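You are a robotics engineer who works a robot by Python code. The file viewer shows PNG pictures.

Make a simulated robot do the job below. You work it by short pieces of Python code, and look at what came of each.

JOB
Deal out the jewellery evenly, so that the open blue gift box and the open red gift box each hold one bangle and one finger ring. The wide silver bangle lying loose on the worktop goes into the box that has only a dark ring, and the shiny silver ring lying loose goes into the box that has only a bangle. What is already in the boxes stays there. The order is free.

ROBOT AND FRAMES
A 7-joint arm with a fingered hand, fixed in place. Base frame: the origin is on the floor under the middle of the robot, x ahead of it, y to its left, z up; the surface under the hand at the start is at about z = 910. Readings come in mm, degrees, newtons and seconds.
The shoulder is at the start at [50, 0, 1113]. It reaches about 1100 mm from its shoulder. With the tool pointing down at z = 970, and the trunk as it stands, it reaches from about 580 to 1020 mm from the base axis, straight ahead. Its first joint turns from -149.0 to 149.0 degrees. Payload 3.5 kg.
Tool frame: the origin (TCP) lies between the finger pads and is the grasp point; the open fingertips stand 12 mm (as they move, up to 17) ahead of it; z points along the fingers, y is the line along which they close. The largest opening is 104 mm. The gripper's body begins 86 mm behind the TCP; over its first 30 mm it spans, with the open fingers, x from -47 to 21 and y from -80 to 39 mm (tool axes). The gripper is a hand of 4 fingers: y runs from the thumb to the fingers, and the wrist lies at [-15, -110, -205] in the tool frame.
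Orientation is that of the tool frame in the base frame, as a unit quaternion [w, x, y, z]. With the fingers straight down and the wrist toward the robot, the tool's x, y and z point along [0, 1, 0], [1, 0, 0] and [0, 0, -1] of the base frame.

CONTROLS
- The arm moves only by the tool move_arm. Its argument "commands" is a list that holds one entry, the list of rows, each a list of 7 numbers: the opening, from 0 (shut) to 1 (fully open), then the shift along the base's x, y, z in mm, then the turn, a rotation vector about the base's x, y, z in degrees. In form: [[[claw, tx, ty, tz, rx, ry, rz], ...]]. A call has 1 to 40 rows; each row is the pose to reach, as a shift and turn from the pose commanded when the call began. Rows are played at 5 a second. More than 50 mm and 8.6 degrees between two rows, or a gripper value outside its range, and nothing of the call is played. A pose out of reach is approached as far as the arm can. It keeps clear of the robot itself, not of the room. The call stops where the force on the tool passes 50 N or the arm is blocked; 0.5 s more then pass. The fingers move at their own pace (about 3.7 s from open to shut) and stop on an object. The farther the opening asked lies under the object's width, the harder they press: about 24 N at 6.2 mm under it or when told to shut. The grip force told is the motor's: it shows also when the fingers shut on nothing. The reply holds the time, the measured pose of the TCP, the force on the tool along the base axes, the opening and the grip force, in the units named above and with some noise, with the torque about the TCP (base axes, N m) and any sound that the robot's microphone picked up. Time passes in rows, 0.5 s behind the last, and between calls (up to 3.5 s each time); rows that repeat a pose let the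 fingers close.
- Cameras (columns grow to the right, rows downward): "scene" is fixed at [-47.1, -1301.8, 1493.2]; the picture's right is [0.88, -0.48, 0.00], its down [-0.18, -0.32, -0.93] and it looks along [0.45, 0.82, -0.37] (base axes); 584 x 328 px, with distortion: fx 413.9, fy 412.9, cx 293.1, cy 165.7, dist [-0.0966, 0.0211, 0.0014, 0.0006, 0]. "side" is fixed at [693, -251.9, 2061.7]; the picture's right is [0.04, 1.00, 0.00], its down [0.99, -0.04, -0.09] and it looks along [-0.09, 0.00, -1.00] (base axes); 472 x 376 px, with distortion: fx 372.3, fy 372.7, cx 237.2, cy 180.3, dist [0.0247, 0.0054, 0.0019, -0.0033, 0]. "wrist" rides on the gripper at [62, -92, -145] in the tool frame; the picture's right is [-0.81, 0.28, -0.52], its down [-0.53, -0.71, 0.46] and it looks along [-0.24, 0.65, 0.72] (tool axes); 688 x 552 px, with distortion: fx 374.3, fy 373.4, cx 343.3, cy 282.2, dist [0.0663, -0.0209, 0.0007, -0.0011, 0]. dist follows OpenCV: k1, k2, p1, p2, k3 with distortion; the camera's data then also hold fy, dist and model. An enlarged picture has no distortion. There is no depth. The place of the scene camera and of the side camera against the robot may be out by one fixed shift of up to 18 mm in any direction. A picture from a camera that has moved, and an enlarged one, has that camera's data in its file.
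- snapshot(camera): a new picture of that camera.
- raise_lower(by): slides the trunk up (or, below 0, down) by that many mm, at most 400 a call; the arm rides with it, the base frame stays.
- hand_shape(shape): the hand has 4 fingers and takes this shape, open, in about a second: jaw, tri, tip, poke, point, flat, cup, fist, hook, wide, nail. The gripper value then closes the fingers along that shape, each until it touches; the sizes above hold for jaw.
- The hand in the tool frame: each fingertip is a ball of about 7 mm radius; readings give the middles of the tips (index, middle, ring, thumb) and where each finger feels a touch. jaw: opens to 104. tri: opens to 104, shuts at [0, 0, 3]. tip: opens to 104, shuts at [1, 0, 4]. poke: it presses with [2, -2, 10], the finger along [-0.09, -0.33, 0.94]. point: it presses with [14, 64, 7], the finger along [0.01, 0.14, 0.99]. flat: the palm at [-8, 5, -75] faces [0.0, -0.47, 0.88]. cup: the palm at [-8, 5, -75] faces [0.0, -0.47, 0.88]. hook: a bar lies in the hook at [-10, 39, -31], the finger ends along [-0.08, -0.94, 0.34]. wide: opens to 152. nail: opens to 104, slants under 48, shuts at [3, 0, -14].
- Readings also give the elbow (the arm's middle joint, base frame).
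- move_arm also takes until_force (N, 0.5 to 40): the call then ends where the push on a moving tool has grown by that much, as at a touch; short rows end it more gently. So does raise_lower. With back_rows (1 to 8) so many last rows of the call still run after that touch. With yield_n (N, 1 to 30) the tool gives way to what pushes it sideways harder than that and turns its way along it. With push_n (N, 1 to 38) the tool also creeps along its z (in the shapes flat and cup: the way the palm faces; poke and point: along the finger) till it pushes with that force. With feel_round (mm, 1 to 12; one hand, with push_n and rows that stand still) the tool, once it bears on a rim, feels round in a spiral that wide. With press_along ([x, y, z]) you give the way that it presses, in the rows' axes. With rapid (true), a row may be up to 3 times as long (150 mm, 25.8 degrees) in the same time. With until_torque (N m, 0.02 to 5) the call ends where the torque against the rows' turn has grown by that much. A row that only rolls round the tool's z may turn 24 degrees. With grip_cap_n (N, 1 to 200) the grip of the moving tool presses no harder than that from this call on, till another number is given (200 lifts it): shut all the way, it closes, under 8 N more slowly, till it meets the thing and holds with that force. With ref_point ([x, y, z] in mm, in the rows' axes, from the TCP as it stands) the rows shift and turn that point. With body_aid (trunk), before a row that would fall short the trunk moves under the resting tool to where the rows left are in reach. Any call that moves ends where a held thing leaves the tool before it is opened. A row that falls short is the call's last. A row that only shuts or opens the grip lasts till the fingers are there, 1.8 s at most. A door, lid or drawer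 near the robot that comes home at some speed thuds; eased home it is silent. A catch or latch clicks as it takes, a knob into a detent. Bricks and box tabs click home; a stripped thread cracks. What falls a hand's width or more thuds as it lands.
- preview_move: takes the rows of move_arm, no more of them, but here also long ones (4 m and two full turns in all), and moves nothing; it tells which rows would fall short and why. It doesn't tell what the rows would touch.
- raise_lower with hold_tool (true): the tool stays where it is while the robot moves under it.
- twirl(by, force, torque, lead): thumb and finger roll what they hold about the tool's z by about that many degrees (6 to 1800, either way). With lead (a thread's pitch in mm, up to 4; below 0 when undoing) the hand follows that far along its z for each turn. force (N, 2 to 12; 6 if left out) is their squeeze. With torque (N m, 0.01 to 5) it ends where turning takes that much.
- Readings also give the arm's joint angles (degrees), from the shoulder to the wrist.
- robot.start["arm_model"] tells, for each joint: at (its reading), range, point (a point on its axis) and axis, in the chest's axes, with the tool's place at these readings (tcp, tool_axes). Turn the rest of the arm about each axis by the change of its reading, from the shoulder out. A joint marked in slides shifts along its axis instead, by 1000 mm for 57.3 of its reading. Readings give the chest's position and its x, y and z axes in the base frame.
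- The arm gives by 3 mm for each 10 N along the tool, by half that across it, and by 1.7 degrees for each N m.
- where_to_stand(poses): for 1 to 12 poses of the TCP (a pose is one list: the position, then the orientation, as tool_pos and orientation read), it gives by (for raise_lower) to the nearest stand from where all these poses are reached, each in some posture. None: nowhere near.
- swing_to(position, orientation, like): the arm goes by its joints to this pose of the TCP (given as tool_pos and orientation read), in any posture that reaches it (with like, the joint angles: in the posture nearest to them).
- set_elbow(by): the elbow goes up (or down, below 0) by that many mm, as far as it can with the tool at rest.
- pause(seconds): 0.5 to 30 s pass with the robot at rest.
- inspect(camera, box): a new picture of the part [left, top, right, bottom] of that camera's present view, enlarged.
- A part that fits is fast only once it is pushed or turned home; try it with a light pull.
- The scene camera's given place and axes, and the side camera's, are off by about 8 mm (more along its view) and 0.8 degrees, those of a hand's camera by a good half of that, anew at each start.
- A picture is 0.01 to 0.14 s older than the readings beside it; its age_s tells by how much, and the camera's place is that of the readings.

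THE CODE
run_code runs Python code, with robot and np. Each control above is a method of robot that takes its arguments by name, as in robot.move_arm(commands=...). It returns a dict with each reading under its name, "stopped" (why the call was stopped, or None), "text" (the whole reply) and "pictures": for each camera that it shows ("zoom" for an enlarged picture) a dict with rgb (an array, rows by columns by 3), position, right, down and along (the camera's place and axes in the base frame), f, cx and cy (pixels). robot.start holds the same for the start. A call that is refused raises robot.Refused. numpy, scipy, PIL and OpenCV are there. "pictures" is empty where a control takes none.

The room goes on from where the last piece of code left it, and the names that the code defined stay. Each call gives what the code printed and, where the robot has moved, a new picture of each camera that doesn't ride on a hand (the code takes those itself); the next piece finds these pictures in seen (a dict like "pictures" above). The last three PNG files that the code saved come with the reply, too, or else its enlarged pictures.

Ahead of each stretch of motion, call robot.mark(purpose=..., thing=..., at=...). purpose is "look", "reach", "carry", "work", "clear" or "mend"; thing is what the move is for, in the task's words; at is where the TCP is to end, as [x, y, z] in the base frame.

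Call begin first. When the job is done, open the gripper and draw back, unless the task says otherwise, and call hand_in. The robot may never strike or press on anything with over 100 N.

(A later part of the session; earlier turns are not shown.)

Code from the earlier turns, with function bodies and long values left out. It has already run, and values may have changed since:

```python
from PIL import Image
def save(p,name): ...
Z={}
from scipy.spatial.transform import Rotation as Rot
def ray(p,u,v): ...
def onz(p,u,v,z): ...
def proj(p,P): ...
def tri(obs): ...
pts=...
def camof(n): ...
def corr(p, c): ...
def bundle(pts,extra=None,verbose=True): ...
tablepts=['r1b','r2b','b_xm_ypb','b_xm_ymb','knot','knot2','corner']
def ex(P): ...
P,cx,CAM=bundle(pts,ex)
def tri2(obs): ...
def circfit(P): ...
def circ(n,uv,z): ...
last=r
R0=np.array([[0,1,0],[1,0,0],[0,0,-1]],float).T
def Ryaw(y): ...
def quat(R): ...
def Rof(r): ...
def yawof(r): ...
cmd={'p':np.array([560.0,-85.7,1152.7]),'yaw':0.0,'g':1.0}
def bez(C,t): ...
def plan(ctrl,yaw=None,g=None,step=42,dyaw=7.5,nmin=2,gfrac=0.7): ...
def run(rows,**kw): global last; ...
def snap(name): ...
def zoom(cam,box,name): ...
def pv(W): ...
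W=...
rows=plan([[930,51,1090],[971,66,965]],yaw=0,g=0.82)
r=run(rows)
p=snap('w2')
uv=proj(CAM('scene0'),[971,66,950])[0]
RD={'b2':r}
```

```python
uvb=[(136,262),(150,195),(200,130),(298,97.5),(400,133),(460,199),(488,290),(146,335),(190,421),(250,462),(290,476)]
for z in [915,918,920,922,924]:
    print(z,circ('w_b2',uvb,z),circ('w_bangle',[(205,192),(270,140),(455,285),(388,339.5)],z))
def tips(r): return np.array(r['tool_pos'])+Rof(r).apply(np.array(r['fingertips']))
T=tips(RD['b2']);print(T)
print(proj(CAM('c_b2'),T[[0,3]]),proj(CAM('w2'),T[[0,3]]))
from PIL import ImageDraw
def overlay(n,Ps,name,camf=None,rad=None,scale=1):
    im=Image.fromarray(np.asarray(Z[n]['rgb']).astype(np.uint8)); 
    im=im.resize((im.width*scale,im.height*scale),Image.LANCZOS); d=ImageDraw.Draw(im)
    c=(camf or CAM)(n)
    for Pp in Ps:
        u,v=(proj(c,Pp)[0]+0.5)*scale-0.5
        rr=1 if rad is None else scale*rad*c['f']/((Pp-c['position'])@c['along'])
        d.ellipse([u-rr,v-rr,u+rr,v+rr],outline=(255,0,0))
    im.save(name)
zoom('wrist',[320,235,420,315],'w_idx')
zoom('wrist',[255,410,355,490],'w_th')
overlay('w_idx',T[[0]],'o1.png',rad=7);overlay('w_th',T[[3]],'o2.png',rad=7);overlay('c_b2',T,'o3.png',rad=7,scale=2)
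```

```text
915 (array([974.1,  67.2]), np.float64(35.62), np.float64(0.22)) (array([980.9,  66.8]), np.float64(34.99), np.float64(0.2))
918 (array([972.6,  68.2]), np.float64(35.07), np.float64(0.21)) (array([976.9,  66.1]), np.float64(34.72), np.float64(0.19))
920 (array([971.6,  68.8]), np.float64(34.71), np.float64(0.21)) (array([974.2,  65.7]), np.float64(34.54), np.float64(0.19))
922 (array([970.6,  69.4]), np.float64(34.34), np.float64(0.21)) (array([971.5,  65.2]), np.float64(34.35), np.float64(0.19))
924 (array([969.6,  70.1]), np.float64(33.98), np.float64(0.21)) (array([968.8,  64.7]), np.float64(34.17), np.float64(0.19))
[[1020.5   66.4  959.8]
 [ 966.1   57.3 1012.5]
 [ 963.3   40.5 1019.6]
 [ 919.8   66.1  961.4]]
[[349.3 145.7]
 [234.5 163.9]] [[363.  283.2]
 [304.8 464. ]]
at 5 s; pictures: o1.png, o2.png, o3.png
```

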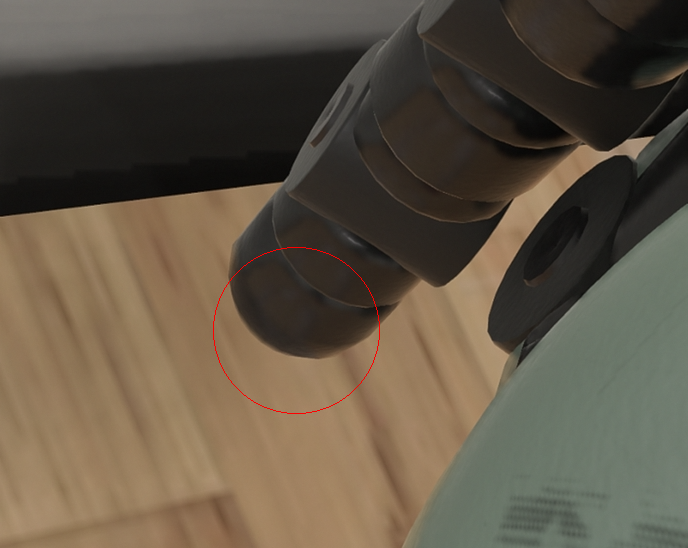

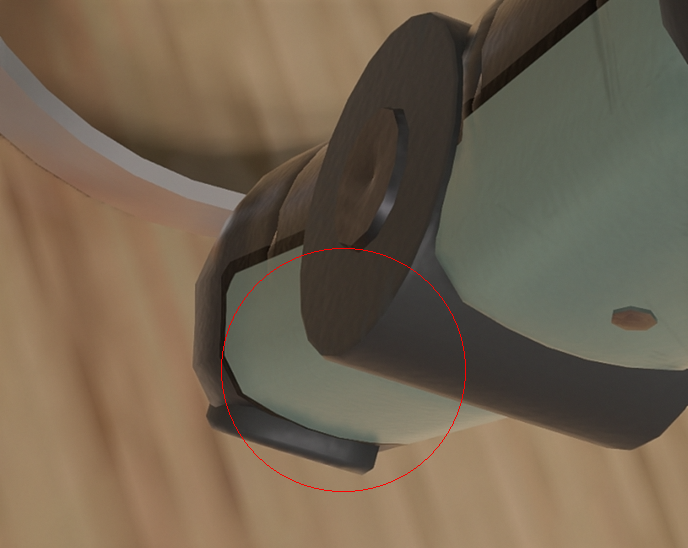

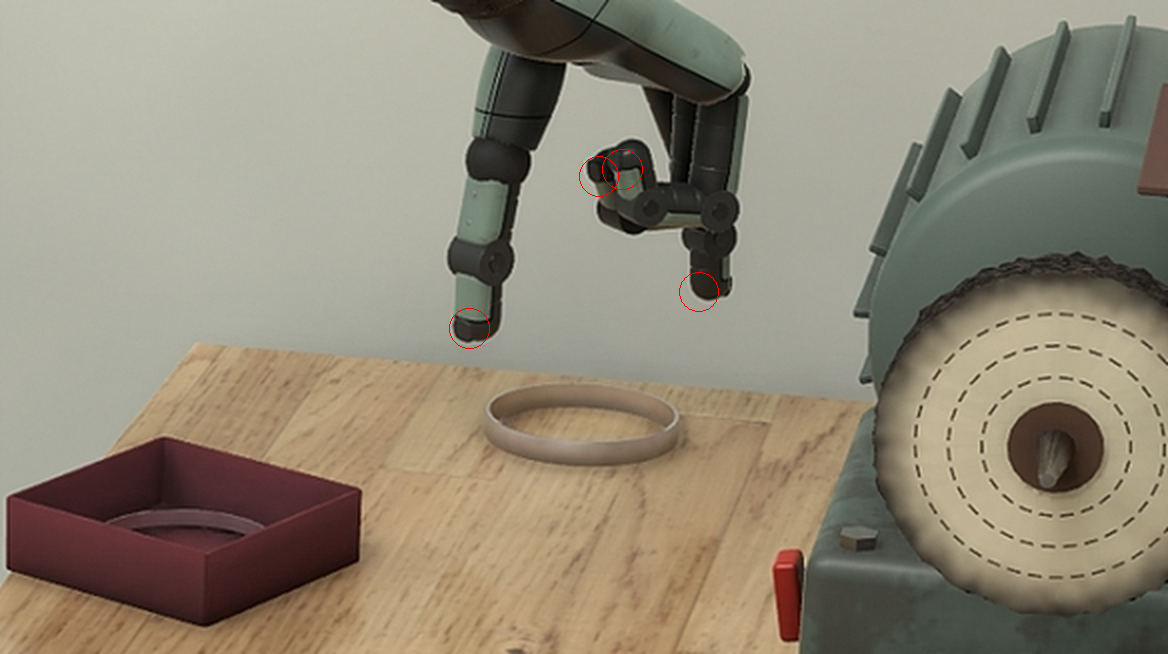

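```python
r1={'tool_pos':[560.2,-86.0,1152.5],'orientation':[0,0.707,0.707,0.0005],'fingertips':[[1.9,57.5,3.1],[-9.0,-4.2,-42.0],[-24.3,-7.4,-50.4],[-0.1,-59.2,1.9]]}
T1=tips(r1)
known={'idx2':T[0],'th2':T[3],'idx1':T1[0],'th1':T1[3]}
pts['idx2']=[('w_idx',310,277),('c_b2',355,140)]
pts['th2']=[('w_th',313,330),('c_b2',239,160.5)]
pts['idx1']=[('c_hand',332,259),('s_hand',215,300),('w1',368.5,264.5)]
pts['th1']=[('c_hand',167,279),('w1',294,484)]
def center_px(n,uv,z):
    c,_,_=circ(n,uv,z); return tuple(proj(CAM(n),[c[0],c[1],z])[0])
pts['bangle']=[('s_bangle',237.5,196.5),('c_red',384,124.5),('w_bangle',*center_px('w_bangle',[(205,192),(270,140),(455,285),(388,339.5)],921)),('w_b2',*center_px('w_b2',uvb,921))]
pts['plank']=[('w_bangle',486,201),('w_b2',493,63.5),('s_bangle',198,344)]
tablepts.append('plank')
def ex(P):
    zs=np.array([P[k][2] for k in tablepts]); o=list((zs-zs.mean())/0.7)
    for k,v in known.items(): o+=list((P[k]-v)/1.0)
    return o
P,cx,CAM=bundle(pts,ex)
for k in pts:
    print(k,[np.round(proj(CAM(n),P[k])[0]-[u,v],1) for n,u,v in pts[k]], P[k]-known[k] if k in known else '')
print(circ('w_b2',uvb,P['bangle'][2]),circ('s_bangle',[(163,197),(312,197),(237,120.5),(237,272.5)],P['bangle'][2]))
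```

```text
cost 19.354655963359946 [ 0.23 -0.   -0.52 -0.74 -2.61  0.36] [-0.33 -0.5  -0.28  0.64  3.06  1.07] [ 0.21 -0.41 -0.07  1.87  2.01  2.42] [ -7.07  -4.15 -10.72]
b_xm_ym [ 585.  -393.4  935.5] [1.5 1.7 1.3]
b_xm_yp [ 587.9 -309.4  935.9] [1.3 1.4 1.3]
b_xp_yp [ 671.9 -312.4  935.4] [1.4 1.4 1.3]
b_xp_ym [ 668.9 -396.7  935.3] [1.4 1.6 1.4]
dring [ 628.4 -353.2  919.7] [1.4 1.5 1.3]
r1 [746.5 -36.4 936.8] [1.2 1.  1.3]
r2 [718.4  43.1 935. ] [1.2 1.  1.4]
r3 [796.8  71.7 934.8] [1.2 1.1 1.3]
r4 [825.6  -6.7 935.7] [1.2 1.  1.3]
r1b [748.1 -35.9 910.1] [1.3 1.1 1.2]
r2b [718.2  42.5 909.8] [1.3 1.2 1.2]
b_xm_ypb [ 588.2 -309.9  909.8] [1.4 1.5 1.2]
b_xm_ymb [ 585.  -392.9  910.1] [1.5 1.8 1.2]
bangle [970.8  67.5 918.4] [1.2 0.8 1.4]
ring [ 444.5 -629.9  914.9] [2.  2.6 1.4]
knot [ 394.5 -681.5  909.8] [2.2 2.8 1.3]
knot2 [ 823.2 -102.6  909.9] [1.5 1.3 1.2]
corner [905.1 226.9 909.8] [1.7 1.6 1.2]
idx2 [1022.7   66.8  960.7] [1.3 0.7 1.1]
th2 [920.5  67.  960.5] [0.9 0.7 1.1]
idx1 [ 617.2  -85.2 1149.9] [0.9 0.8 0.8]
th1 [ 498.6  -85.9 1150.3] [1.  0.7 0.9]
plank [1039.3   47.1  909.9] [1.4 1.  1.2]
b_xm_ym [array([1.1, 0.8]), array([0.6, 0. ]), array([0.4, 3. ])] 
b_xm_yp [array([-1.1, -0.4]), array([-0. , -0.4]), array([-1.6, -1. ])] 
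b_xp_yp [array([-1.1, -1. ]), array([ 0.1, -0.2]), array([-1.5, -2.4])] 
b_xp_ym [array([ 1.3, -0.1]), array([0.5, 0.4]), array([1.6, 0.7])] 
dring [array([ 0.5, -0.1]), array([0.1, 0.3]), array([0.9, 0. ])] 
r1 [array([0.8, 1.2]), array([-0.6, -0.4]), array([0.9, 3.6])] 
r2 [array([-0.2, -1. ]), array([0.5, 0.7]), array([ 0.1, -2. ])] 
r3 [array([-0.1, -0.1]), array([ 0.5, -0.2]), array([-0.6,  0.1])] 
r4 [array([ 0. , -0.5]), array([0.3, 0.4]), array([ 0.2, -1. ])] 
r1b [array([0. , 0.8]), array([-0.2, -0.3])] 
r2b [array([ 0.3, -0.5]), array([-0.2,  0.5])] 
b_xm_ypb [array([ 0.6, -0.6]), array([-0.7,  1. ])] 
b_xm_ymb [array([-0.5,  0.8]), array([ 0.4, -1. ])] 
bangle [array([-0.5,  0.1]), array([-0.5,  0.4]), array([ 0.7, -1.6]), array([-0.5,  0.1])] 
ring [array([-0.1,  0.2]), array([-0.1, -0. ])] 
knot [array([-0.3,  0.3]), array([-0.2, -0.1])] 
knot2 [array([ 0.6, -0.6]), array([-0.3,  0.3])] 
corner [array([-0.2, -0.6]), array([0.2, 0.3]), array([ 0.7, -0. ])] 
idx2 [array([-0.1,  0.7]), array([-0.5,  0.3])] [2.2 0.4 0.9]
th2 [array([0.6, 0.2]), array([-1.9, -0.4])] [ 0.7  0.9 -0.9]
idx1 [array([ 1.6, -0.1]), array([ 0. , -0.1]), array([-0.4, -0.1])] [-0.5 -1.1  0.5]
th1 [array([-1.9,  0.5]), array([ 0.2, -0.2])] [-2.4  0.2 -0.3]
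plank [array([-1.6, -2.2]), array([-0.1,  2. ]), array([-0.5,  0.6])] 
(array([970.9,  67.5]), np.float64(34.41), np.float64(0.2)) (array([970.7,  67.8]), np.float64(34.58), np.float64(0.15))
at 5 s; pictures: none, as the robot has not moved
```

```python
robot.mark(purpose='reach',thing='wide silver bangle',at=[971.4,67.4,921.5])
zs=[960,955,950,945,940,935,931,928,925.5,924,923,922.2,921.5,920.8,920.1]
rows=[]
for i,z in enumerate(zs):
    s=min(1,(i+1)/5)
    rows.append([0.82-0.05*s,0.4*s,1.4*s,z-cmd['p'][2],0,-0.9*s,0])
r=run(rows,until_force=2.0)
p=snap('w3')
uv=proj(p,[971,67,918])[0]
zoom('wrist',[uv[0]-150,uv[1]-110,uv[0]+150,uv[1]+130],'w_b3')
uv=proj(CAM('scene0'),[971,66,930])[0]
zoom('scene',[uv[0]-40,uv[1]-22,uv[0]+40,uv[1]+22],'c_b3')
RD['b3']=r; print(tips(r))
```

```text
t: 8.8
tool_pos: [970.4, 67.2, 921.4]
orientation: [0.004, 0.707, 0.707, 0.005]
force: [0.4, 0.5, 0.4]
moment: [0.03, 0.0, 0.02]
grip_width: 77.5
grasp_force: 0.0
shape: tip
fingertips: [[-0.3, 47.3, 4.0], [-8.6, -4.5, -48.0], [-25.4, -7.3, -55.1], [-0.1, -47.9, 2.6]]
joint angles: [-3.6, 90.9, 11.6, 11.8, -2.6, -53.3, 4.5]
elbow: [758.1, 42.7, 1123.2]
joints allow a turn about the tool's z of: [60.0, -50.0]
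trunk travel left (down, up): [-599.0, 111.0]
chest position: [0.2, 0.8, 1111.9]
chest axes: [[1.0, 0.0, 0.0], [0.0, 1.0, -0.0005], [0.0, 0.0005, 1.0]]
stopped in row 15: the force on the tool changed by as much as was asked; the commanded pose now lies on the row's line, as far along as the tool got
stopped stopped in row 15: the force on the tool changed by as much as was asked; the commanded pose now lies on the row's line, as far along as the tool got cmd {'p': array([971.4,  67.4, 920.1]), 'yaw': 0.0, 'g': 0.7699999999999999} rot [ 0.1 -0.7  0. ]
[[1017.7   66.9  918. ]
 [ 965.3   58.5  969.3]
 [ 962.4   41.7  976.4]
 [ 922.5   67.1  918.2]]
at 9 s; pictures: scene, side, w3.png, w_b3.png, c_b3.png
```

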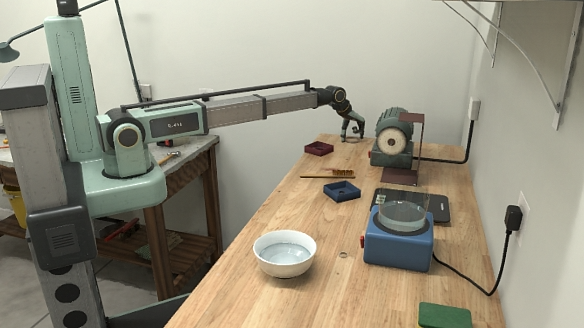

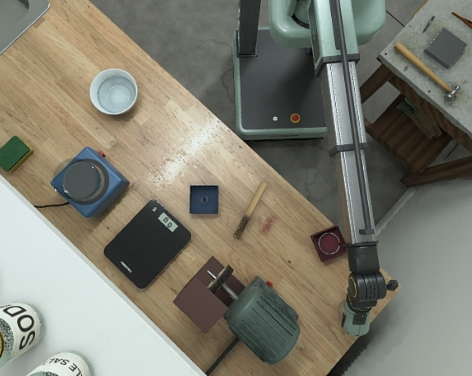

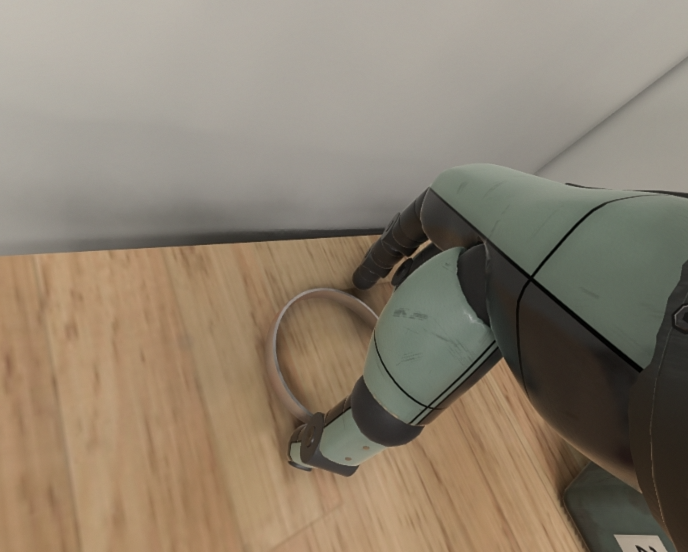

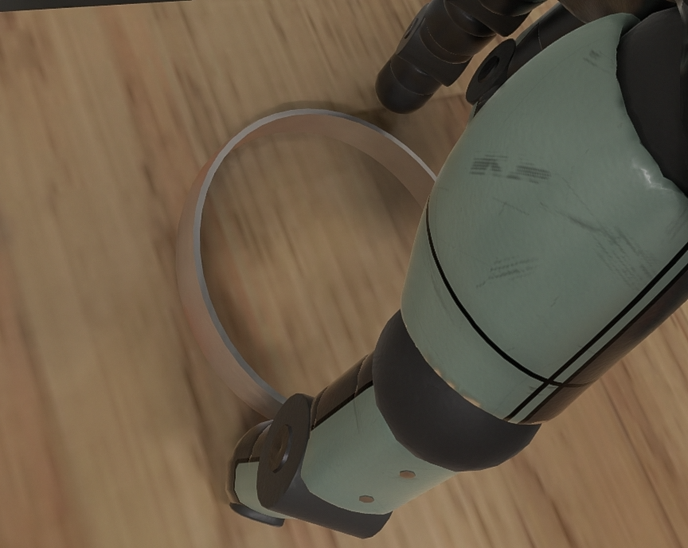

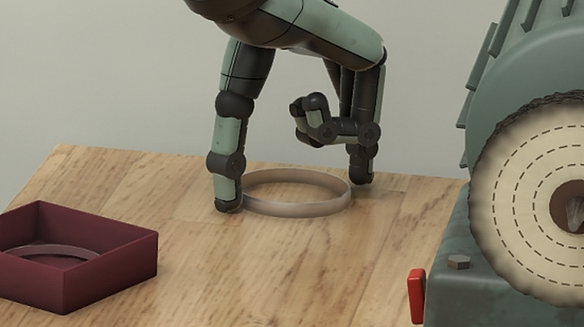

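```python
uv3=[(194,232),(207,175),(250,124),(308,108.5),(370,124),(420,160),(203,300),(232,358),(270,393)]
c=circ('w_b3',uv3,919); print(c)
cmd['p']=np.array([971.4,67.4,921.4])
if abs(c[0][1]-67.1)<2:
    r=run([[0.5,0,0,0,0,0,0]]*2,grip_cap_n=10)
    p=snap('w4')
    uv=proj(p,[971,67,918])[0]
    zoom('wrist',[uv[0]-150,uv[1]-110,uv[0]+150,uv[1]+130],'w_b4')
    uv=proj(CAM('scene0'),[971,66,930])[0]
    zoom('scene',[uv[0]-40,uv[1]-22,uv[0]+40,uv[1]+22],'c_b4')
    RD['b4']=r; print(tips(r))
```

```text
(array([970.3,  65.4]), np.float64(34.1), np.float64(0.19))
t: 10.5
tool_pos: [970.3, 67.2, 921.7]
orientation: [0.004, 0.707, 0.707, 0.005]
force: [-0.2, -0.6, -0.2]
mean force: [-0.37, -0.05, 0.41]
moment: [0.0, 0.05, -0.02]
grip_width: 65.0
grasp_force: 10.4
shape: tip
fingertips: [[-0.1, 39.4, 3.5], [-9.2, -2.6, -56.6], [-25.1, -5.5, -63.9], [0.0, -39.5, 3.3]]
touch: [[1.0, 36.1, 3.4], -, -, [0.6, -35.9, 3.5]]
joint angles: [-3.6, 90.9, 11.6, 11.8, -2.6, -53.3, 4.5]
elbow: [758.1, 42.7, 1123.2]
joints allow a turn about the tool's z of: [60.0, -50.0]
trunk travel left (down, up): [-599.0, 111.0]
chest position: [0.2, 0.8, 1112.0]
chest axes: [[1.0, 0.0, 0.0], [0.0, 1.0, -0.0005], [0.0, 0.0005, 1.0]]
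stopped None cmd {'p': array([971.4,  67.4, 921.4]), 'yaw': 0.0, 'g': 0.5} rot [ 0.1 -0.7  0. ]
[[1009.7   67.1  918.7]
 [ 967.    57.9  978.2]
 [ 964.    42.   985.5]
 [ 930.8   67.2  917.9]]
at 11 s; pictures: scene, side, w4.png, w_b4.png, c_b4.png
```

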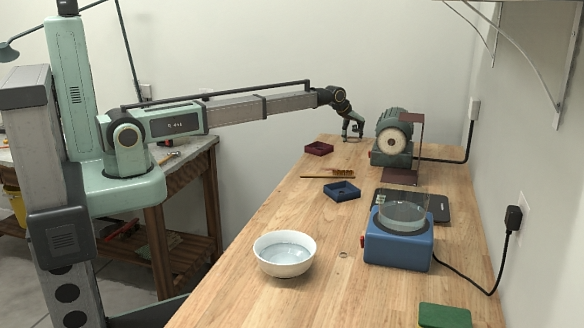

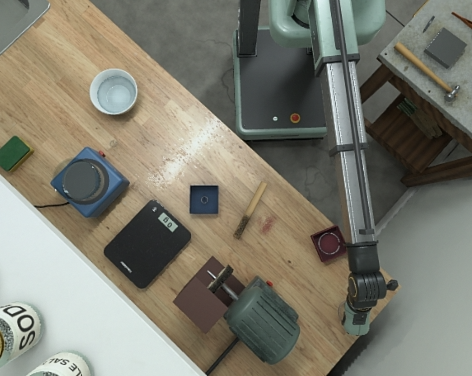

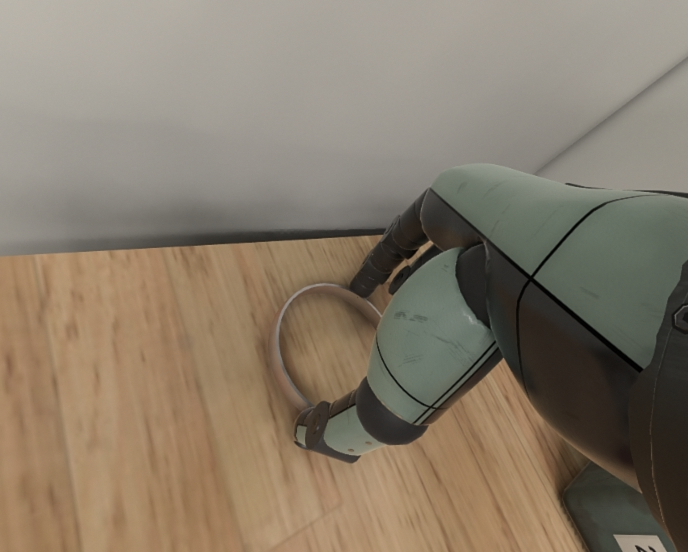

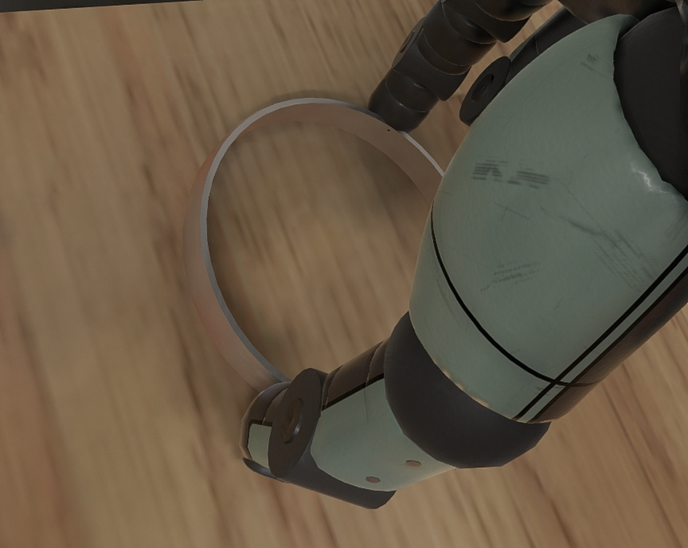

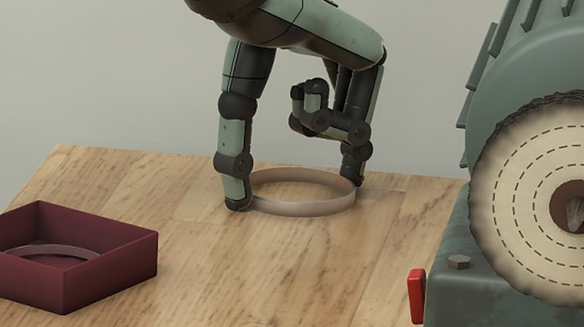

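```python
robot.mark(purpose='carry',thing='wide silver bangle',at=[628.4,-353,925])
r=run([[0.5,0,0,3,0,0,0],[0.5,0,0,10,0,0,0],[0.5,-1,0,20,0,0,0],[0.5,-4,-1,32,0,0,0],[0.5,-8,-2,42,0,0,0]])
p=snap('w5')
uv=proj(p,np.array(r['tool_pos'])-[0,0,4])[0]
zoom('wrist',[uv[0]-150,uv[1]-110,uv[0]+150,uv[1]+130],'w_b5')
uv=proj(CAM('scene0'),np.array(r['tool_pos']))[0]
zoom('scene',[uv[0]-40,uv[1]-22,uv[0]+40,uv[1]+22],'c_b5')
RD['b5']=r
```

```text
t: 12.2
tool_pos: [963.9, 65.2, 964.7]
orientation: [0.004, 0.707, 0.707, 0.005]
force: [0.8, 0.2, -0.3]
moment: [0.02, 0.02, 0.01]
grip_width: 64.5
grasp_force: 10.0
shape: tip
fingertips: [[-0.1, 39.4, 3.5], [-9.5, -1.8, -58.1], [-25.4, -4.6, -65.6], [-1.5, -40.3, 2.8]]
touch: [[1.4, 35.6, 4.3], -, -, [-1.4, -35.2, 3.1]]
joint angles: [-3.5, 93.9, 11.5, 11.7, -2.5, -56.2, 4.2]
elbow: [747.8, 44.7, 1162.8]
joints allow a turn about the tool's z of: [60.0, -60.0]
trunk travel left (down, up): [-599.0, 111.0]
chest position: [0.3, 0.8, 1111.9]
chest axes: [[1.0, 0.0, -0.0001], [0.0, 1.0, -0.0005], [0.0001, 0.0005, 1.0]]
stopped None cmd {'p': array([963.4,  65.4, 963.4]), 'yaw': 0.0, 'g': 0.5} rot [ 0.1 -0.7  0. ]
at 12 s; pictures: scene, side, w5.png, w_b5.png, c_b5.png
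```

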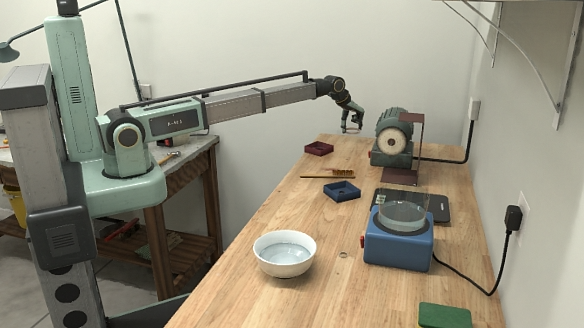

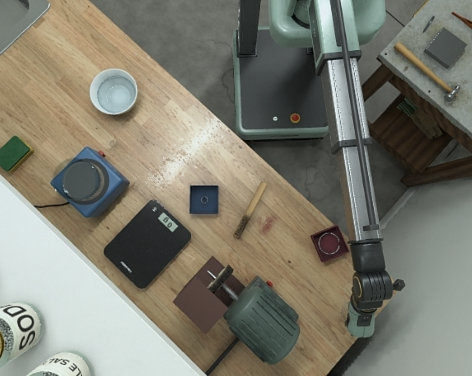

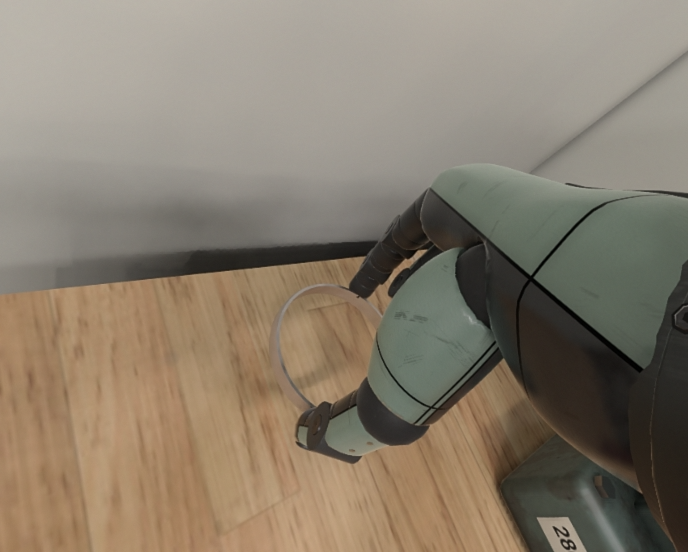

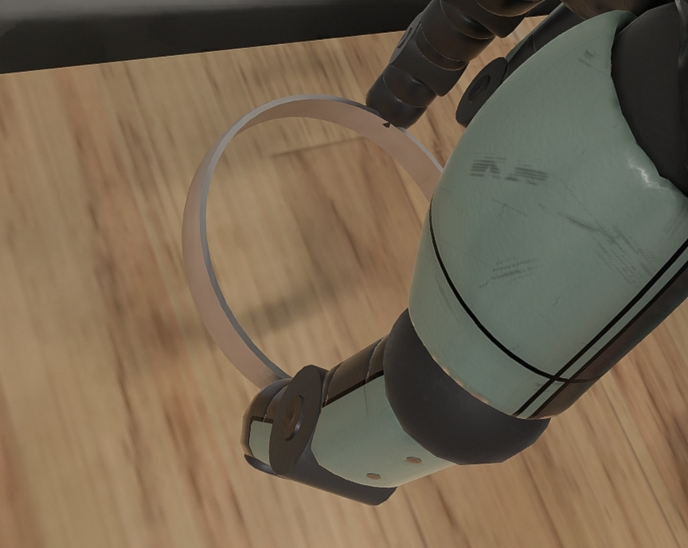

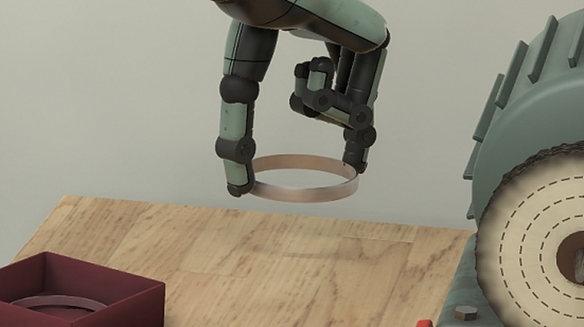

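```python
robot.mark(purpose='carry',thing='wide silver bangle',at=[628.4,-353,925])
rows=plan([[800,50,1020],[640,-200,1010],[628.4,-353,990],[628.4,-353,958]],yaw=-47.2,step=38)
print(len(rows))
r=run(rows)
p=snap('w6')
uv=proj(p,np.array(r['tool_pos'])-[0,0,15])[0]
zoom('wrist',[uv[0]-170,uv[1]-136,uv[0]+170,uv[1]+136],'w_b6')
uv=proj(CAM('scene0'),np.array(r['tool_pos'])-[0,0,15])[0]
zoom('scene',[uv[0]-45,uv[1]-25,uv[0]+45,uv[1]+25],'c_b6')
zoom('side',[174,170,234,230],'s_b6')
RD['b6']=r
```

```text
21
t: 17.3
tool_pos: [628.0, -353.6, 959.8]
orientation: [0.009, 0.931, 0.366, 0.004]
force: [-0.6, 0.0, 0.4]
moment: [-0.03, 0.0, 0.02]
grip_width: 64.1
grasp_force: 10.3
shape: tip
fingertips: [[-0.1, 39.4, 3.5], [-9.5, -1.8, -58.1], [-25.4, -4.6, -65.6], [0.0, -40.7, 3.1]]
touch: [[1.3, 36.7, 3.9], -, -, [-1.7, -35.2, 4.0]]
joint angles: [29.9, 95.0, 4.7, 4.8, -12.1, -58.8, 20.0]
elbow: [454.2, -233.6, 1155.7]
joints allow a turn about the tool's z of: [100.0, -140.0]
trunk travel left (down, up): [-599.0, 111.0]
chest position: [-0.4, 0.2, 1113.1]
chest axes: [[1.0, 0.0, 0.0004], [0.0, 1.0, 0.0001], [-0.0004, -0.0001, 1.0]]
stopped None cmd {'p': array([ 628.4, -353. ,  958. ]), 'yaw': -47.2, 'g': 0.5} rot [ -0.4  -1.1 -47.1]
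at 17 s; pictures: scene, side, w_b6.png, c_b6.png, s_b6.png
```

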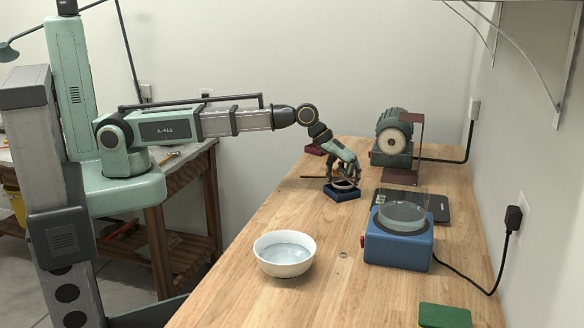

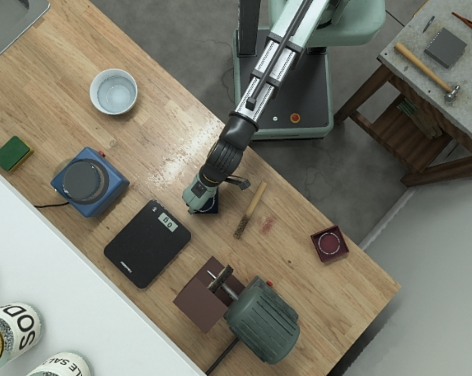

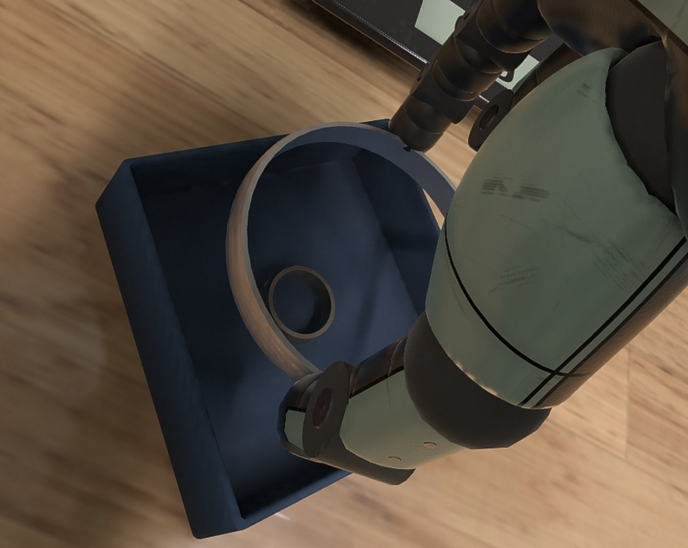

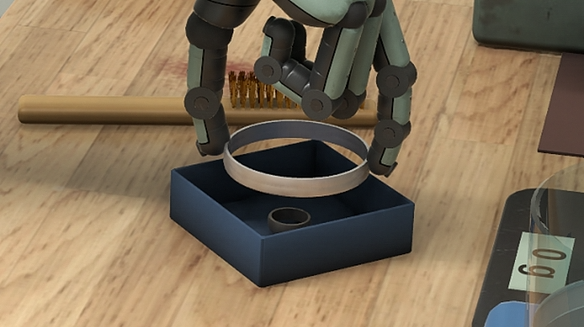

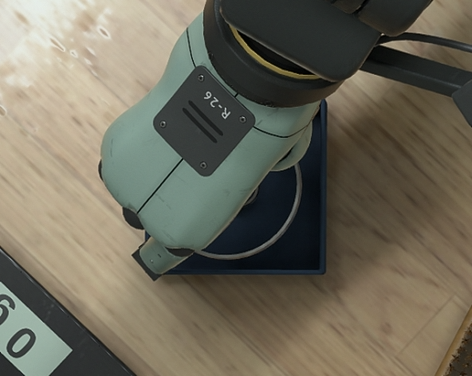

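```python
uvs=[(301.5,181),(299,208),(288,233),(265,252),(230,260),(205,256),(298.5,165)]
uvc=[(223,149),(370,149),(296,120),(296,178.5)]
uvw=[(242,235),(252,178),(285,139),(335,122.5),(380,130),(440,172),(250,285),(280,337),(315,368)]
for z in [955,956,957,958,959]:
    print(z,circ('s_b6',uvs,z),circ('c_b6',uvc,z),circ('w_b6',uvw,z))
print('dring',circ('w_b6',[(268,299),(298,266.5),(335,306),(305,339)],919.7))
print('corners',onz(CAM('w_b6'),125,159,935.5),onz(CAM('w_b6'),237,529,935.5))
print(np.mean([P[k] for k in ['b_xm_ym','b_xm_yp','b_xp_yp','b_xp_ym']],0))
print('inner',[onz(CAM('s_blue'),u,v,935.5) for u,v in [(156,104),(320,104),(319,268),(153,268)]])
print('floor', tri2([('c_blue',316,143),('w_blue',267,92)]), tri2([('w_b6',145,195),('w_blue',267,92)]))
print(tips(RD['b6']))
```

```text
955 (array([ 631.6, -353.5]), np.float64(33.2), np.float64(0.23)) (array([ 630.4, -353.1]), np.float64(34.62), np.float64(0.47)) (array([ 630.1, -358.5]), np.float64(33.78), np.float64(0.15))
956 (array([ 631.6, -353.4]), np.float64(33.17), np.float64(0.23)) (array([ 629.1, -354.9]), np.float64(34.56), np.float64(0.47)) (array([ 629.9, -357.7]), np.float64(33.55), np.float64(0.15))
957 (array([ 631.7, -353.3]), np.float64(33.14), np.float64(0.23)) (array([ 627.8, -356.8]), np.float64(34.49), np.float64(0.47)) (array([ 629.8, -357. ]), np.float64(33.32), np.float64(0.15))
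958 (array([ 631.7, -353.3]), np.float64(33.11), np.float64(0.23)) (array([ 626.5, -358.6]), np.float64(34.43), np.float64(0.47)) (array([ 629.6, -356.2]), np.float64(33.09), np.float64(0.15))
959 (array([ 631.8, -353.2]), np.float64(33.08), np.float64(0.23)) (array([ 625.1, -360.4]), np.float64(34.36), np.float64(0.47)) (array([ 629.4, -355.4]), np.float64(32.86), np.float64(0.15))
dring (array([ 628.2, -356. ]), np.float64(9.97), np.float64(0.05))
corners [ 672.2 -316.3  935.5] [ 588.  -312.3  935.5]
[ 628.4 -353.   935.5]
inner [array([ 588.6, -390.2,  935.5]), array([ 591.4, -311.8,  935.5]), array([ 669.5, -314.6,  935.5]), array([ 666.6, -393.4,  935.5])]
floor (array([ 664.7, -325.1,  919.3]), [1.5, 1.5]) (array([ 666.6, -324.9,  920.5]), [0.9, 0.9])
[[ 654.8 -382.6  957.1]
 [ 619.  -357.9 1017.8]
 [ 605.3 -366.6 1025.3]
 [ 600.3 -323.8  955.9]]
at 17 s; pictures: none, as the robot has not moved
```

```python
robot.mark(purpose='carry',thing='wide silver bangle',at=[626.6,-351.6,924.5])
zs=[954.5,950,945,940,936,932.5,930,928,926.7,925.7,924.8,924,923.3]
rows=[]
for i,z in enumerate(zs):
    s=min(1,(i+1)/2)
    rows.append([0.5,-1.8*s,1.4*s,z-cmd['p'][2],0,0,0])
r=run(rows,until_force=2.0)
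def views(tag,r,dz=5,w=170):
    p=snap('w'+tag)
    uv=proj(p,np.array(r['tool_pos'])-[0,0,dz])[0]
    zoom('wrist',[uv[0]-w,uv[1]-w*.8,uv[0]+w,uv[1]+w*.8],'w_'+tag)
    uv=proj(CAM('scene0'),np.array(r['tool_pos'])-[0,0,dz])[0]
    zoom('scene',[uv[0]-45,uv[1]-25,uv[0]+45,uv[1]+25],'c_'+tag)
    uv=proj(CAM('side0'),np.array(r['tool_pos'])-[0,0,dz])[0]
    zoom('side',[uv[0]-30,uv[1]-30,uv[0]+30,uv[1]+30],'s_'+tag)
    RD[tag]=r
views('b7',r,0)
```

```text
t: 20.3
tool_pos: [625.3, -352.4, 925.3]
orientation: [0.008, 0.931, 0.366, 0.003]
force: [0.5, 0.2, -0.5]
moment: [0.0, 0.03, -0.02]
grip_width: 64.1
grasp_force: 10.0
shape: tip
fingertips: [[-0.1, 39.4, 3.5], [-9.5, -1.8, -58.1], [-25.4, -4.6, -65.6], [0.0, -40.7, 3.1]]
touch: [[0.8, 35.9, 3.5], -, -, [-1.6, -35.0, 2.4]]
joint angles: [29.8, 91.7, 4.6, 4.7, -12.7, -55.7, 21.0]
elbow: [452.0, -227.9, 1126.8]
joints allow a turn about the tool's z of: [110.0, -140.0]
trunk travel left (down, up): [-599.0, 111.0]
chest position: [-0.5, 0.3, 1113.0]
chest axes: [[1.0, 0.0, 0.0004], [0.0, 1.0, 0.0], [-0.0004, 0.0, 1.0]]
stopped in row 12: the force on the tool changed by as much as was asked; the commanded pose now lies on the row's line, as far along as the tool got
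stopped stopped in row 12: the force on the tool changed by as much as was asked; the commanded pose now lies on the row's line, as far along as the tool got cmd {'p': array([ 626.6, -351.6,  923.3]), 'yaw': -47.2, 'g': 0.5} rot [ -0.4  -0.9 -47.1]
at 20 s; pictures: scene, side, w_b7.png, c_b7.png, s_b7.png
```

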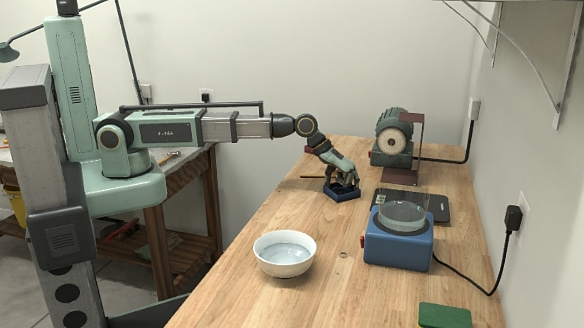

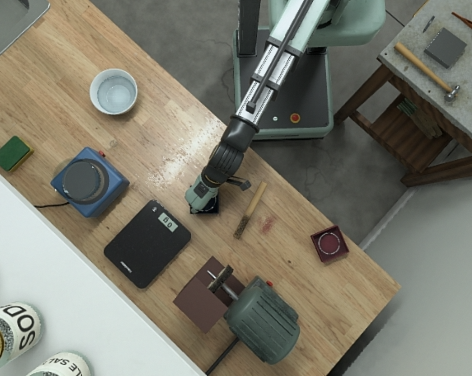

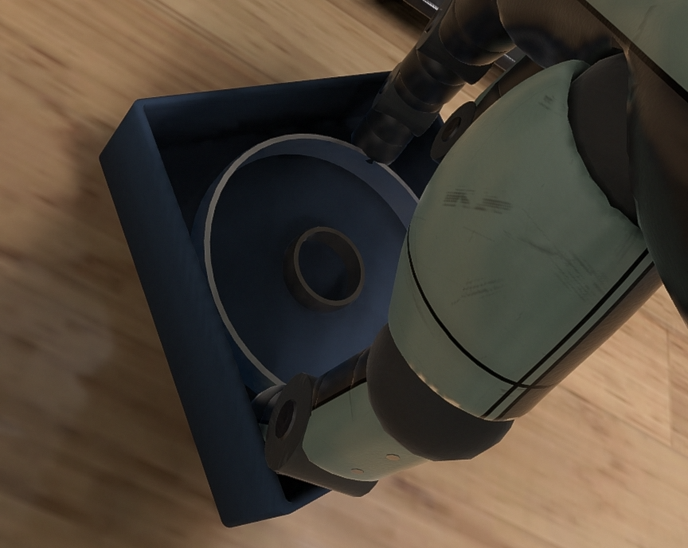

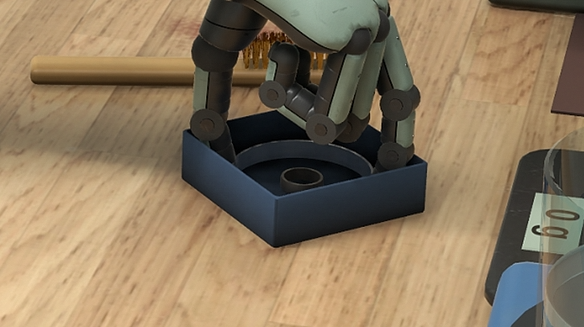

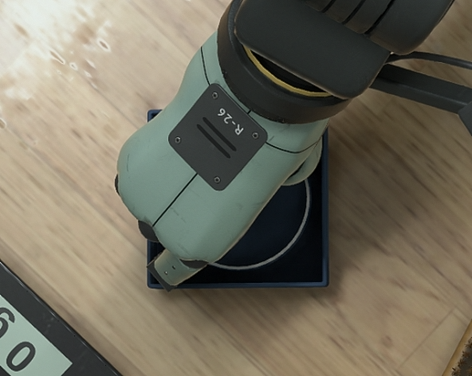

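```python
cmd['p']=np.array([626.6,-351.6,924.8])
robot.mark(purpose='clear',thing='wide silver bangle',at=[626.6,-351.6,970])
r=run([[0.69,0,0,0,0,0,0]])
views('b8',r,0)
```

```text
t: 22.0
tool_pos: [625.3, -352.4, 925.8]
orientation: [0.009, 0.931, 0.366, 0.004]
force: [-1.0, 0.1, 0.3]
mean force: [-0.05, 0.09, -0.13]
moment: [0.0, 0.0, -0.01]
grip_width: 72.6
grasp_force: 4.5
shape: tip
fingertips: [[0.3, 42.2, 4.4], [-9.2, -4.2, -50.0], [-24.7, -7.5, -58.3], [0.1, -42.5, 3.7]]
touch: [[3.0, 49.4, -8.8], -, -, [-0.8, -42.7, -3.0]]
joint angles: [29.8, 91.7, 4.6, 4.7, -12.7, -55.7, 21.0]
elbow: [452.0, -227.9, 1126.8]
joints allow a turn about the tool's z of: [110.0, -140.0]
trunk travel left (down, up): [-599.0, 111.0]
chest position: [-0.5, 0.3, 1113.1]
chest axes: [[1.0, 0.0, 0.0005], [0.0, 1.0, 0.0], [-0.0005, 0.0, 1.0]]
stopped None cmd {'p': array([ 626.6, -351.6,  924.8]), 'yaw': -47.2, 'g': 0.69} rot [ -0.4  -1.1 -47.1]
at 22 s; pictures: scene, side, w_b8.png, c_b8.png, s_b8.png
```

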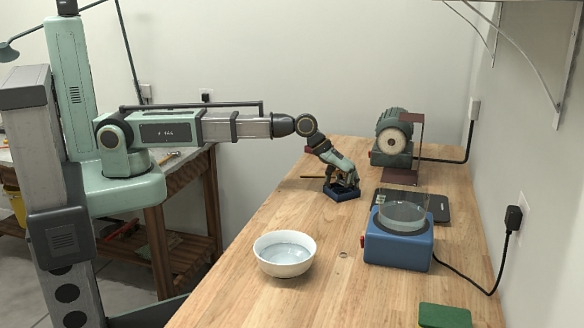

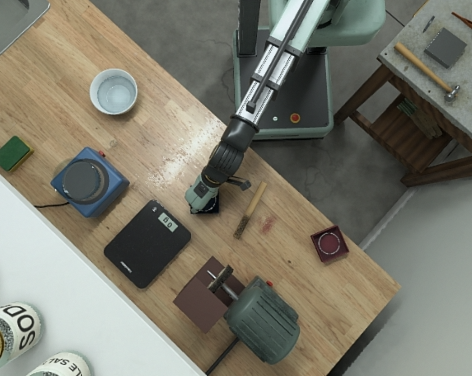

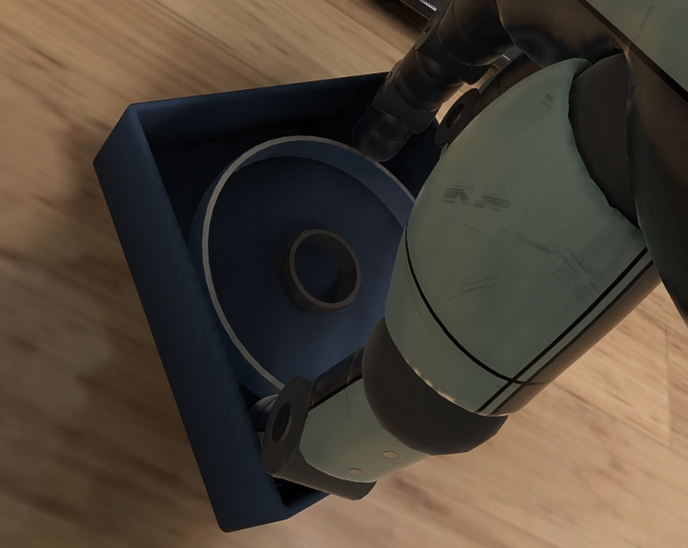

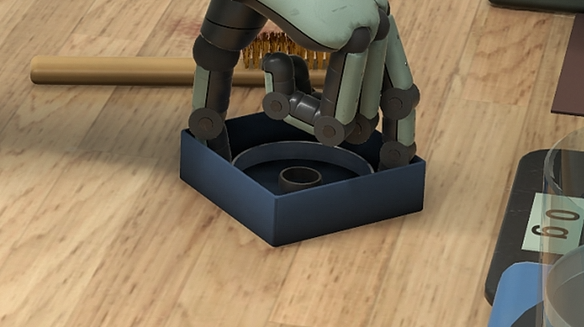

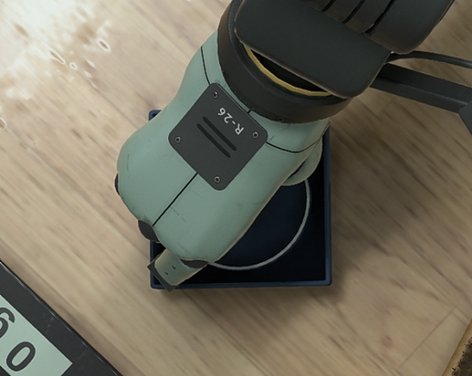

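```python
robot.mark(purpose='clear',thing='wide silver bangle',at=[626.6,-351.6,970])
r=run([[0.66,0,0,0.5,0,0,0],[0.66,0,0,2,0,0,0],[0.66,0,0,4.5,0,0,0],[0.66,0,0,8,0,0,0]])
views('b9',r,8)
```

```text
t: 23.5
tool_pos: [625.4, -351.7, 934.1]
orientation: [0.008, 0.931, 0.366, 0.003]
force: [-0.1, 1.3, 0.0]
moment: [-0.01, -0.01, 0.03]
grip_width: 67.9
grasp_force: 0.0
shape: tip
fingertips: [[-0.4, 40.2, 4.6], [-8.3, -4.3, -47.4], [-24.6, -6.6, -54.8], [0.7, -41.7, 3.1]]
joint angles: [29.8, 92.5, 4.6, 4.7, -12.5, -56.5, 20.7]
elbow: [447.5, -229.0, 1131.9]
joints allow a turn about the tool's z of: [110.0, -140.0]
trunk travel left (down, up): [-598.0, 112.0]
chest position: [-0.5, 0.3, 1113.1]
chest axes: [[1.0, 0.0, 0.0004], [0.0, 1.0, 0.0], [-0.0004, 0.0, 1.0]]
stopped in row 4: the held thing left the tool; the commanded pose is now the measured one
stopped stopped in row 4: the held thing left the tool; the commanded pose is now the measured one cmd {'p': array([ 626.6, -351.6,  932.8]), 'yaw': -47.2, 'g': 0.66} rot [ -0.4  -0.9 -47.1]
at 24 s; pictures: scene, side, w_b9.png, c_b9.png, s_b9.png
```

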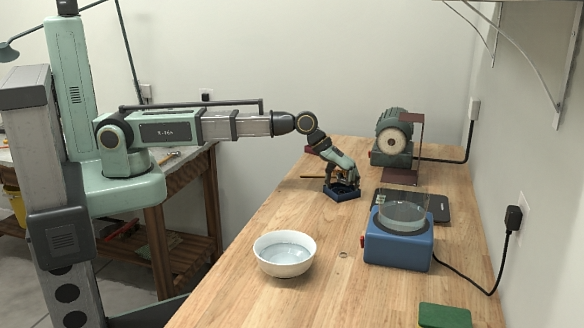

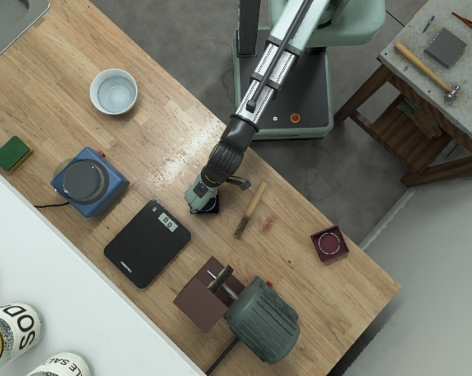

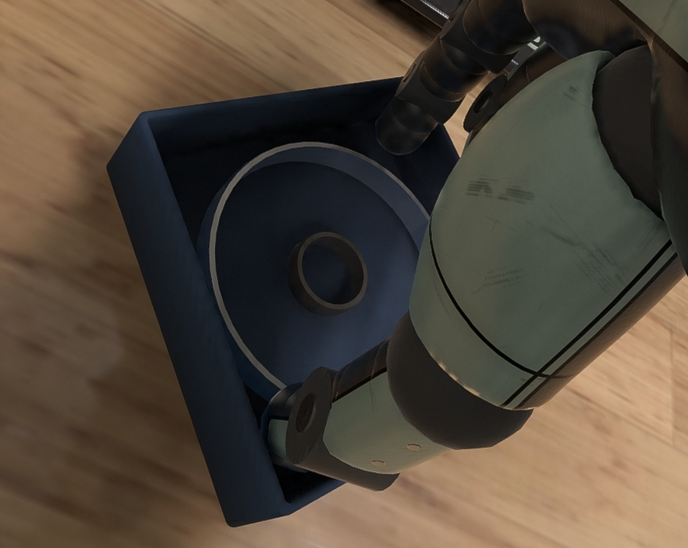

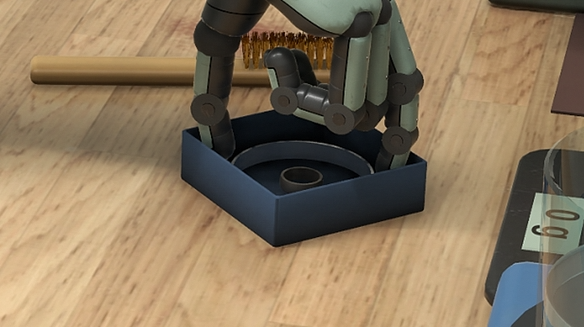

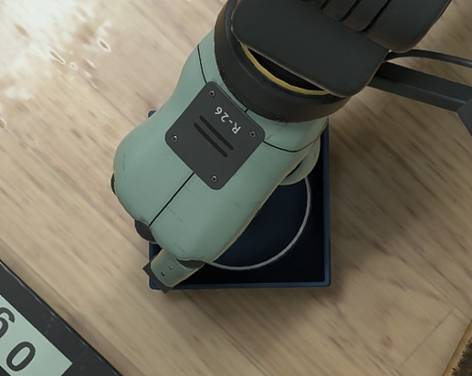

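```python
cmd={'p':np.array(last['tool_pos'],float),'R':Rof(last),'g':0.66}
def plan(ctrl,R=None,g=None,step=42,dang=7.5,nmin=2,gfrac=0.8,rfrac=1.0):
    p0=cmd['p'];g0=cmd['g']; g=g0 if g is None else g
    rv=np.zeros(3) if R is None else np.degrees((R*cmd['R'].inv()).as_rotvec())
    T=np.linspace(0,1,400);Q=np.array([bez([p0]+list(ctrl),t) for t in T])
    L=np.r_[0,np.cumsum(np.linalg.norm(np.diff(Q,axis=0),axis=1))]
    def prof(u,a=0.25):
        v=1/(1-a)
        return np.where(u<a,v*u*u/(2*a),np.where(u>1-a,1-v*(1-u)**2/(2*a),v*(u-a/2)))
    n=max(nmin,int(np.ceil(max(L[-1]/step,np.linalg.norm(rv)/dang/rfrac)/0.75)))
    u=np.arange(1,n+1)/n; s=prof(u); sr=prof(np.minimum(1,u/rfrac))
    rows=[]
    for ui,si,sri in zip(u,s,sr):
        p=np.array([np.interp(si*L[-1],L,Q[:,k]) for k in range(3)])
        rows.append([float(g0+(g-g0)*min(1,ui/gfrac)),*map(float,p-p0),*map(float,rv*sri)])
    return rows
def run(rows,**kw):
    global last
    r=robot.move_arm(commands=[[[float(a) for a in w] for w in rows]],**kw); last=r
    cmd['p']=cmd['p']+np.array(rows[-1][1:4]);cmd['R']=Rot.from_rotvec(np.radians(rows[-1][4:7]))*cmd['R'];cmd['g']=rows[-1][0]
    print(r['text']); print('cmd',cmd['p'],cmd['g'],'rot',np.round(yawof(r),2))
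    return r
robot.mark(purpose='clear',thing='wide silver bangle',at=[618,-359,985])
r=run(plan([[625.4,-351.7,965],[625.4,-351.7,978],[618,-359,985]],step=16))
robot.mark(purpose='reach',thing='shiny silver ring',at=[444.5,-630,932])
r=robot.hand_shape(shape='nail'); print(r['text']); last=r; cmd['g']=1.0
views('b10',r,40)
```

```text
t: 25.0
tool_pos: [619.4, -359.5, 983.8]
orientation: [0.008, 0.931, 0.366, 0.003]
force: [0.9, -0.3, -0.2]
moment: [0.0, 0.01, -0.01]
grip_width: 68.9
grasp_force: 0.2
shape: tip
fingertips: [[0.0, 41.6, 3.8], [-8.3, -4.3, -47.4], [-24.6, -6.6, -54.8], [0.7, -41.7, 3.1]]
joint angles: [30.8, 97.6, 4.6, 4.8, -11.2, -61.2, 18.4]
elbow: [449.2, -236.5, 1174.5]
joints allow a turn about the tool's z of: [100.0, -130.0]
trunk travel left (down, up): [-598.0, 112.0]
chest position: [-0.5, 0.2, 1113.0]
chest axes: [[1.0, 0.0, 0.0004], [0.0, 1.0, 0.0], [-0.0004, 0.0, 1.0]]
cmd [ 618. -359.  985.] 0.66 rot [ -0.4  -0.9 -47.1]
t: 25.9
tool_pos: [618.6, -359.7, 985.1]
orientation: [0.008, 0.931, 0.366, 0.003]
force: [-0.6, 0.4, 0.2]
moment: [0.0, 0.02, 0.03]
grip_width: 92.2
grasp_force: 0.0
shape: nail
fingertips: [[-0.3, 57.2, 3.4], [-8.3, -4.3, -47.4], [-24.6, -6.6, -54.8], [0.0, -58.8, 1.6]]
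joint angles: [30.8, 97.7, 4.6, 4.8, -11.2, -61.3, 18.3]
elbow: [449.2, -236.5, 1174.5]
trunk travel left (down, up): [-598.0, 112.0]
chest position: [-0.5, 0.2, 1113.1]
chest axes: [[1.0, 0.0, 0.0004], [0.0, 1.0, 0.0], [-0.0004, 0.0, 1.0]]
at 26 s; pictures: scene, side, w_b10.png, c_b10.png, s_b10.png
```

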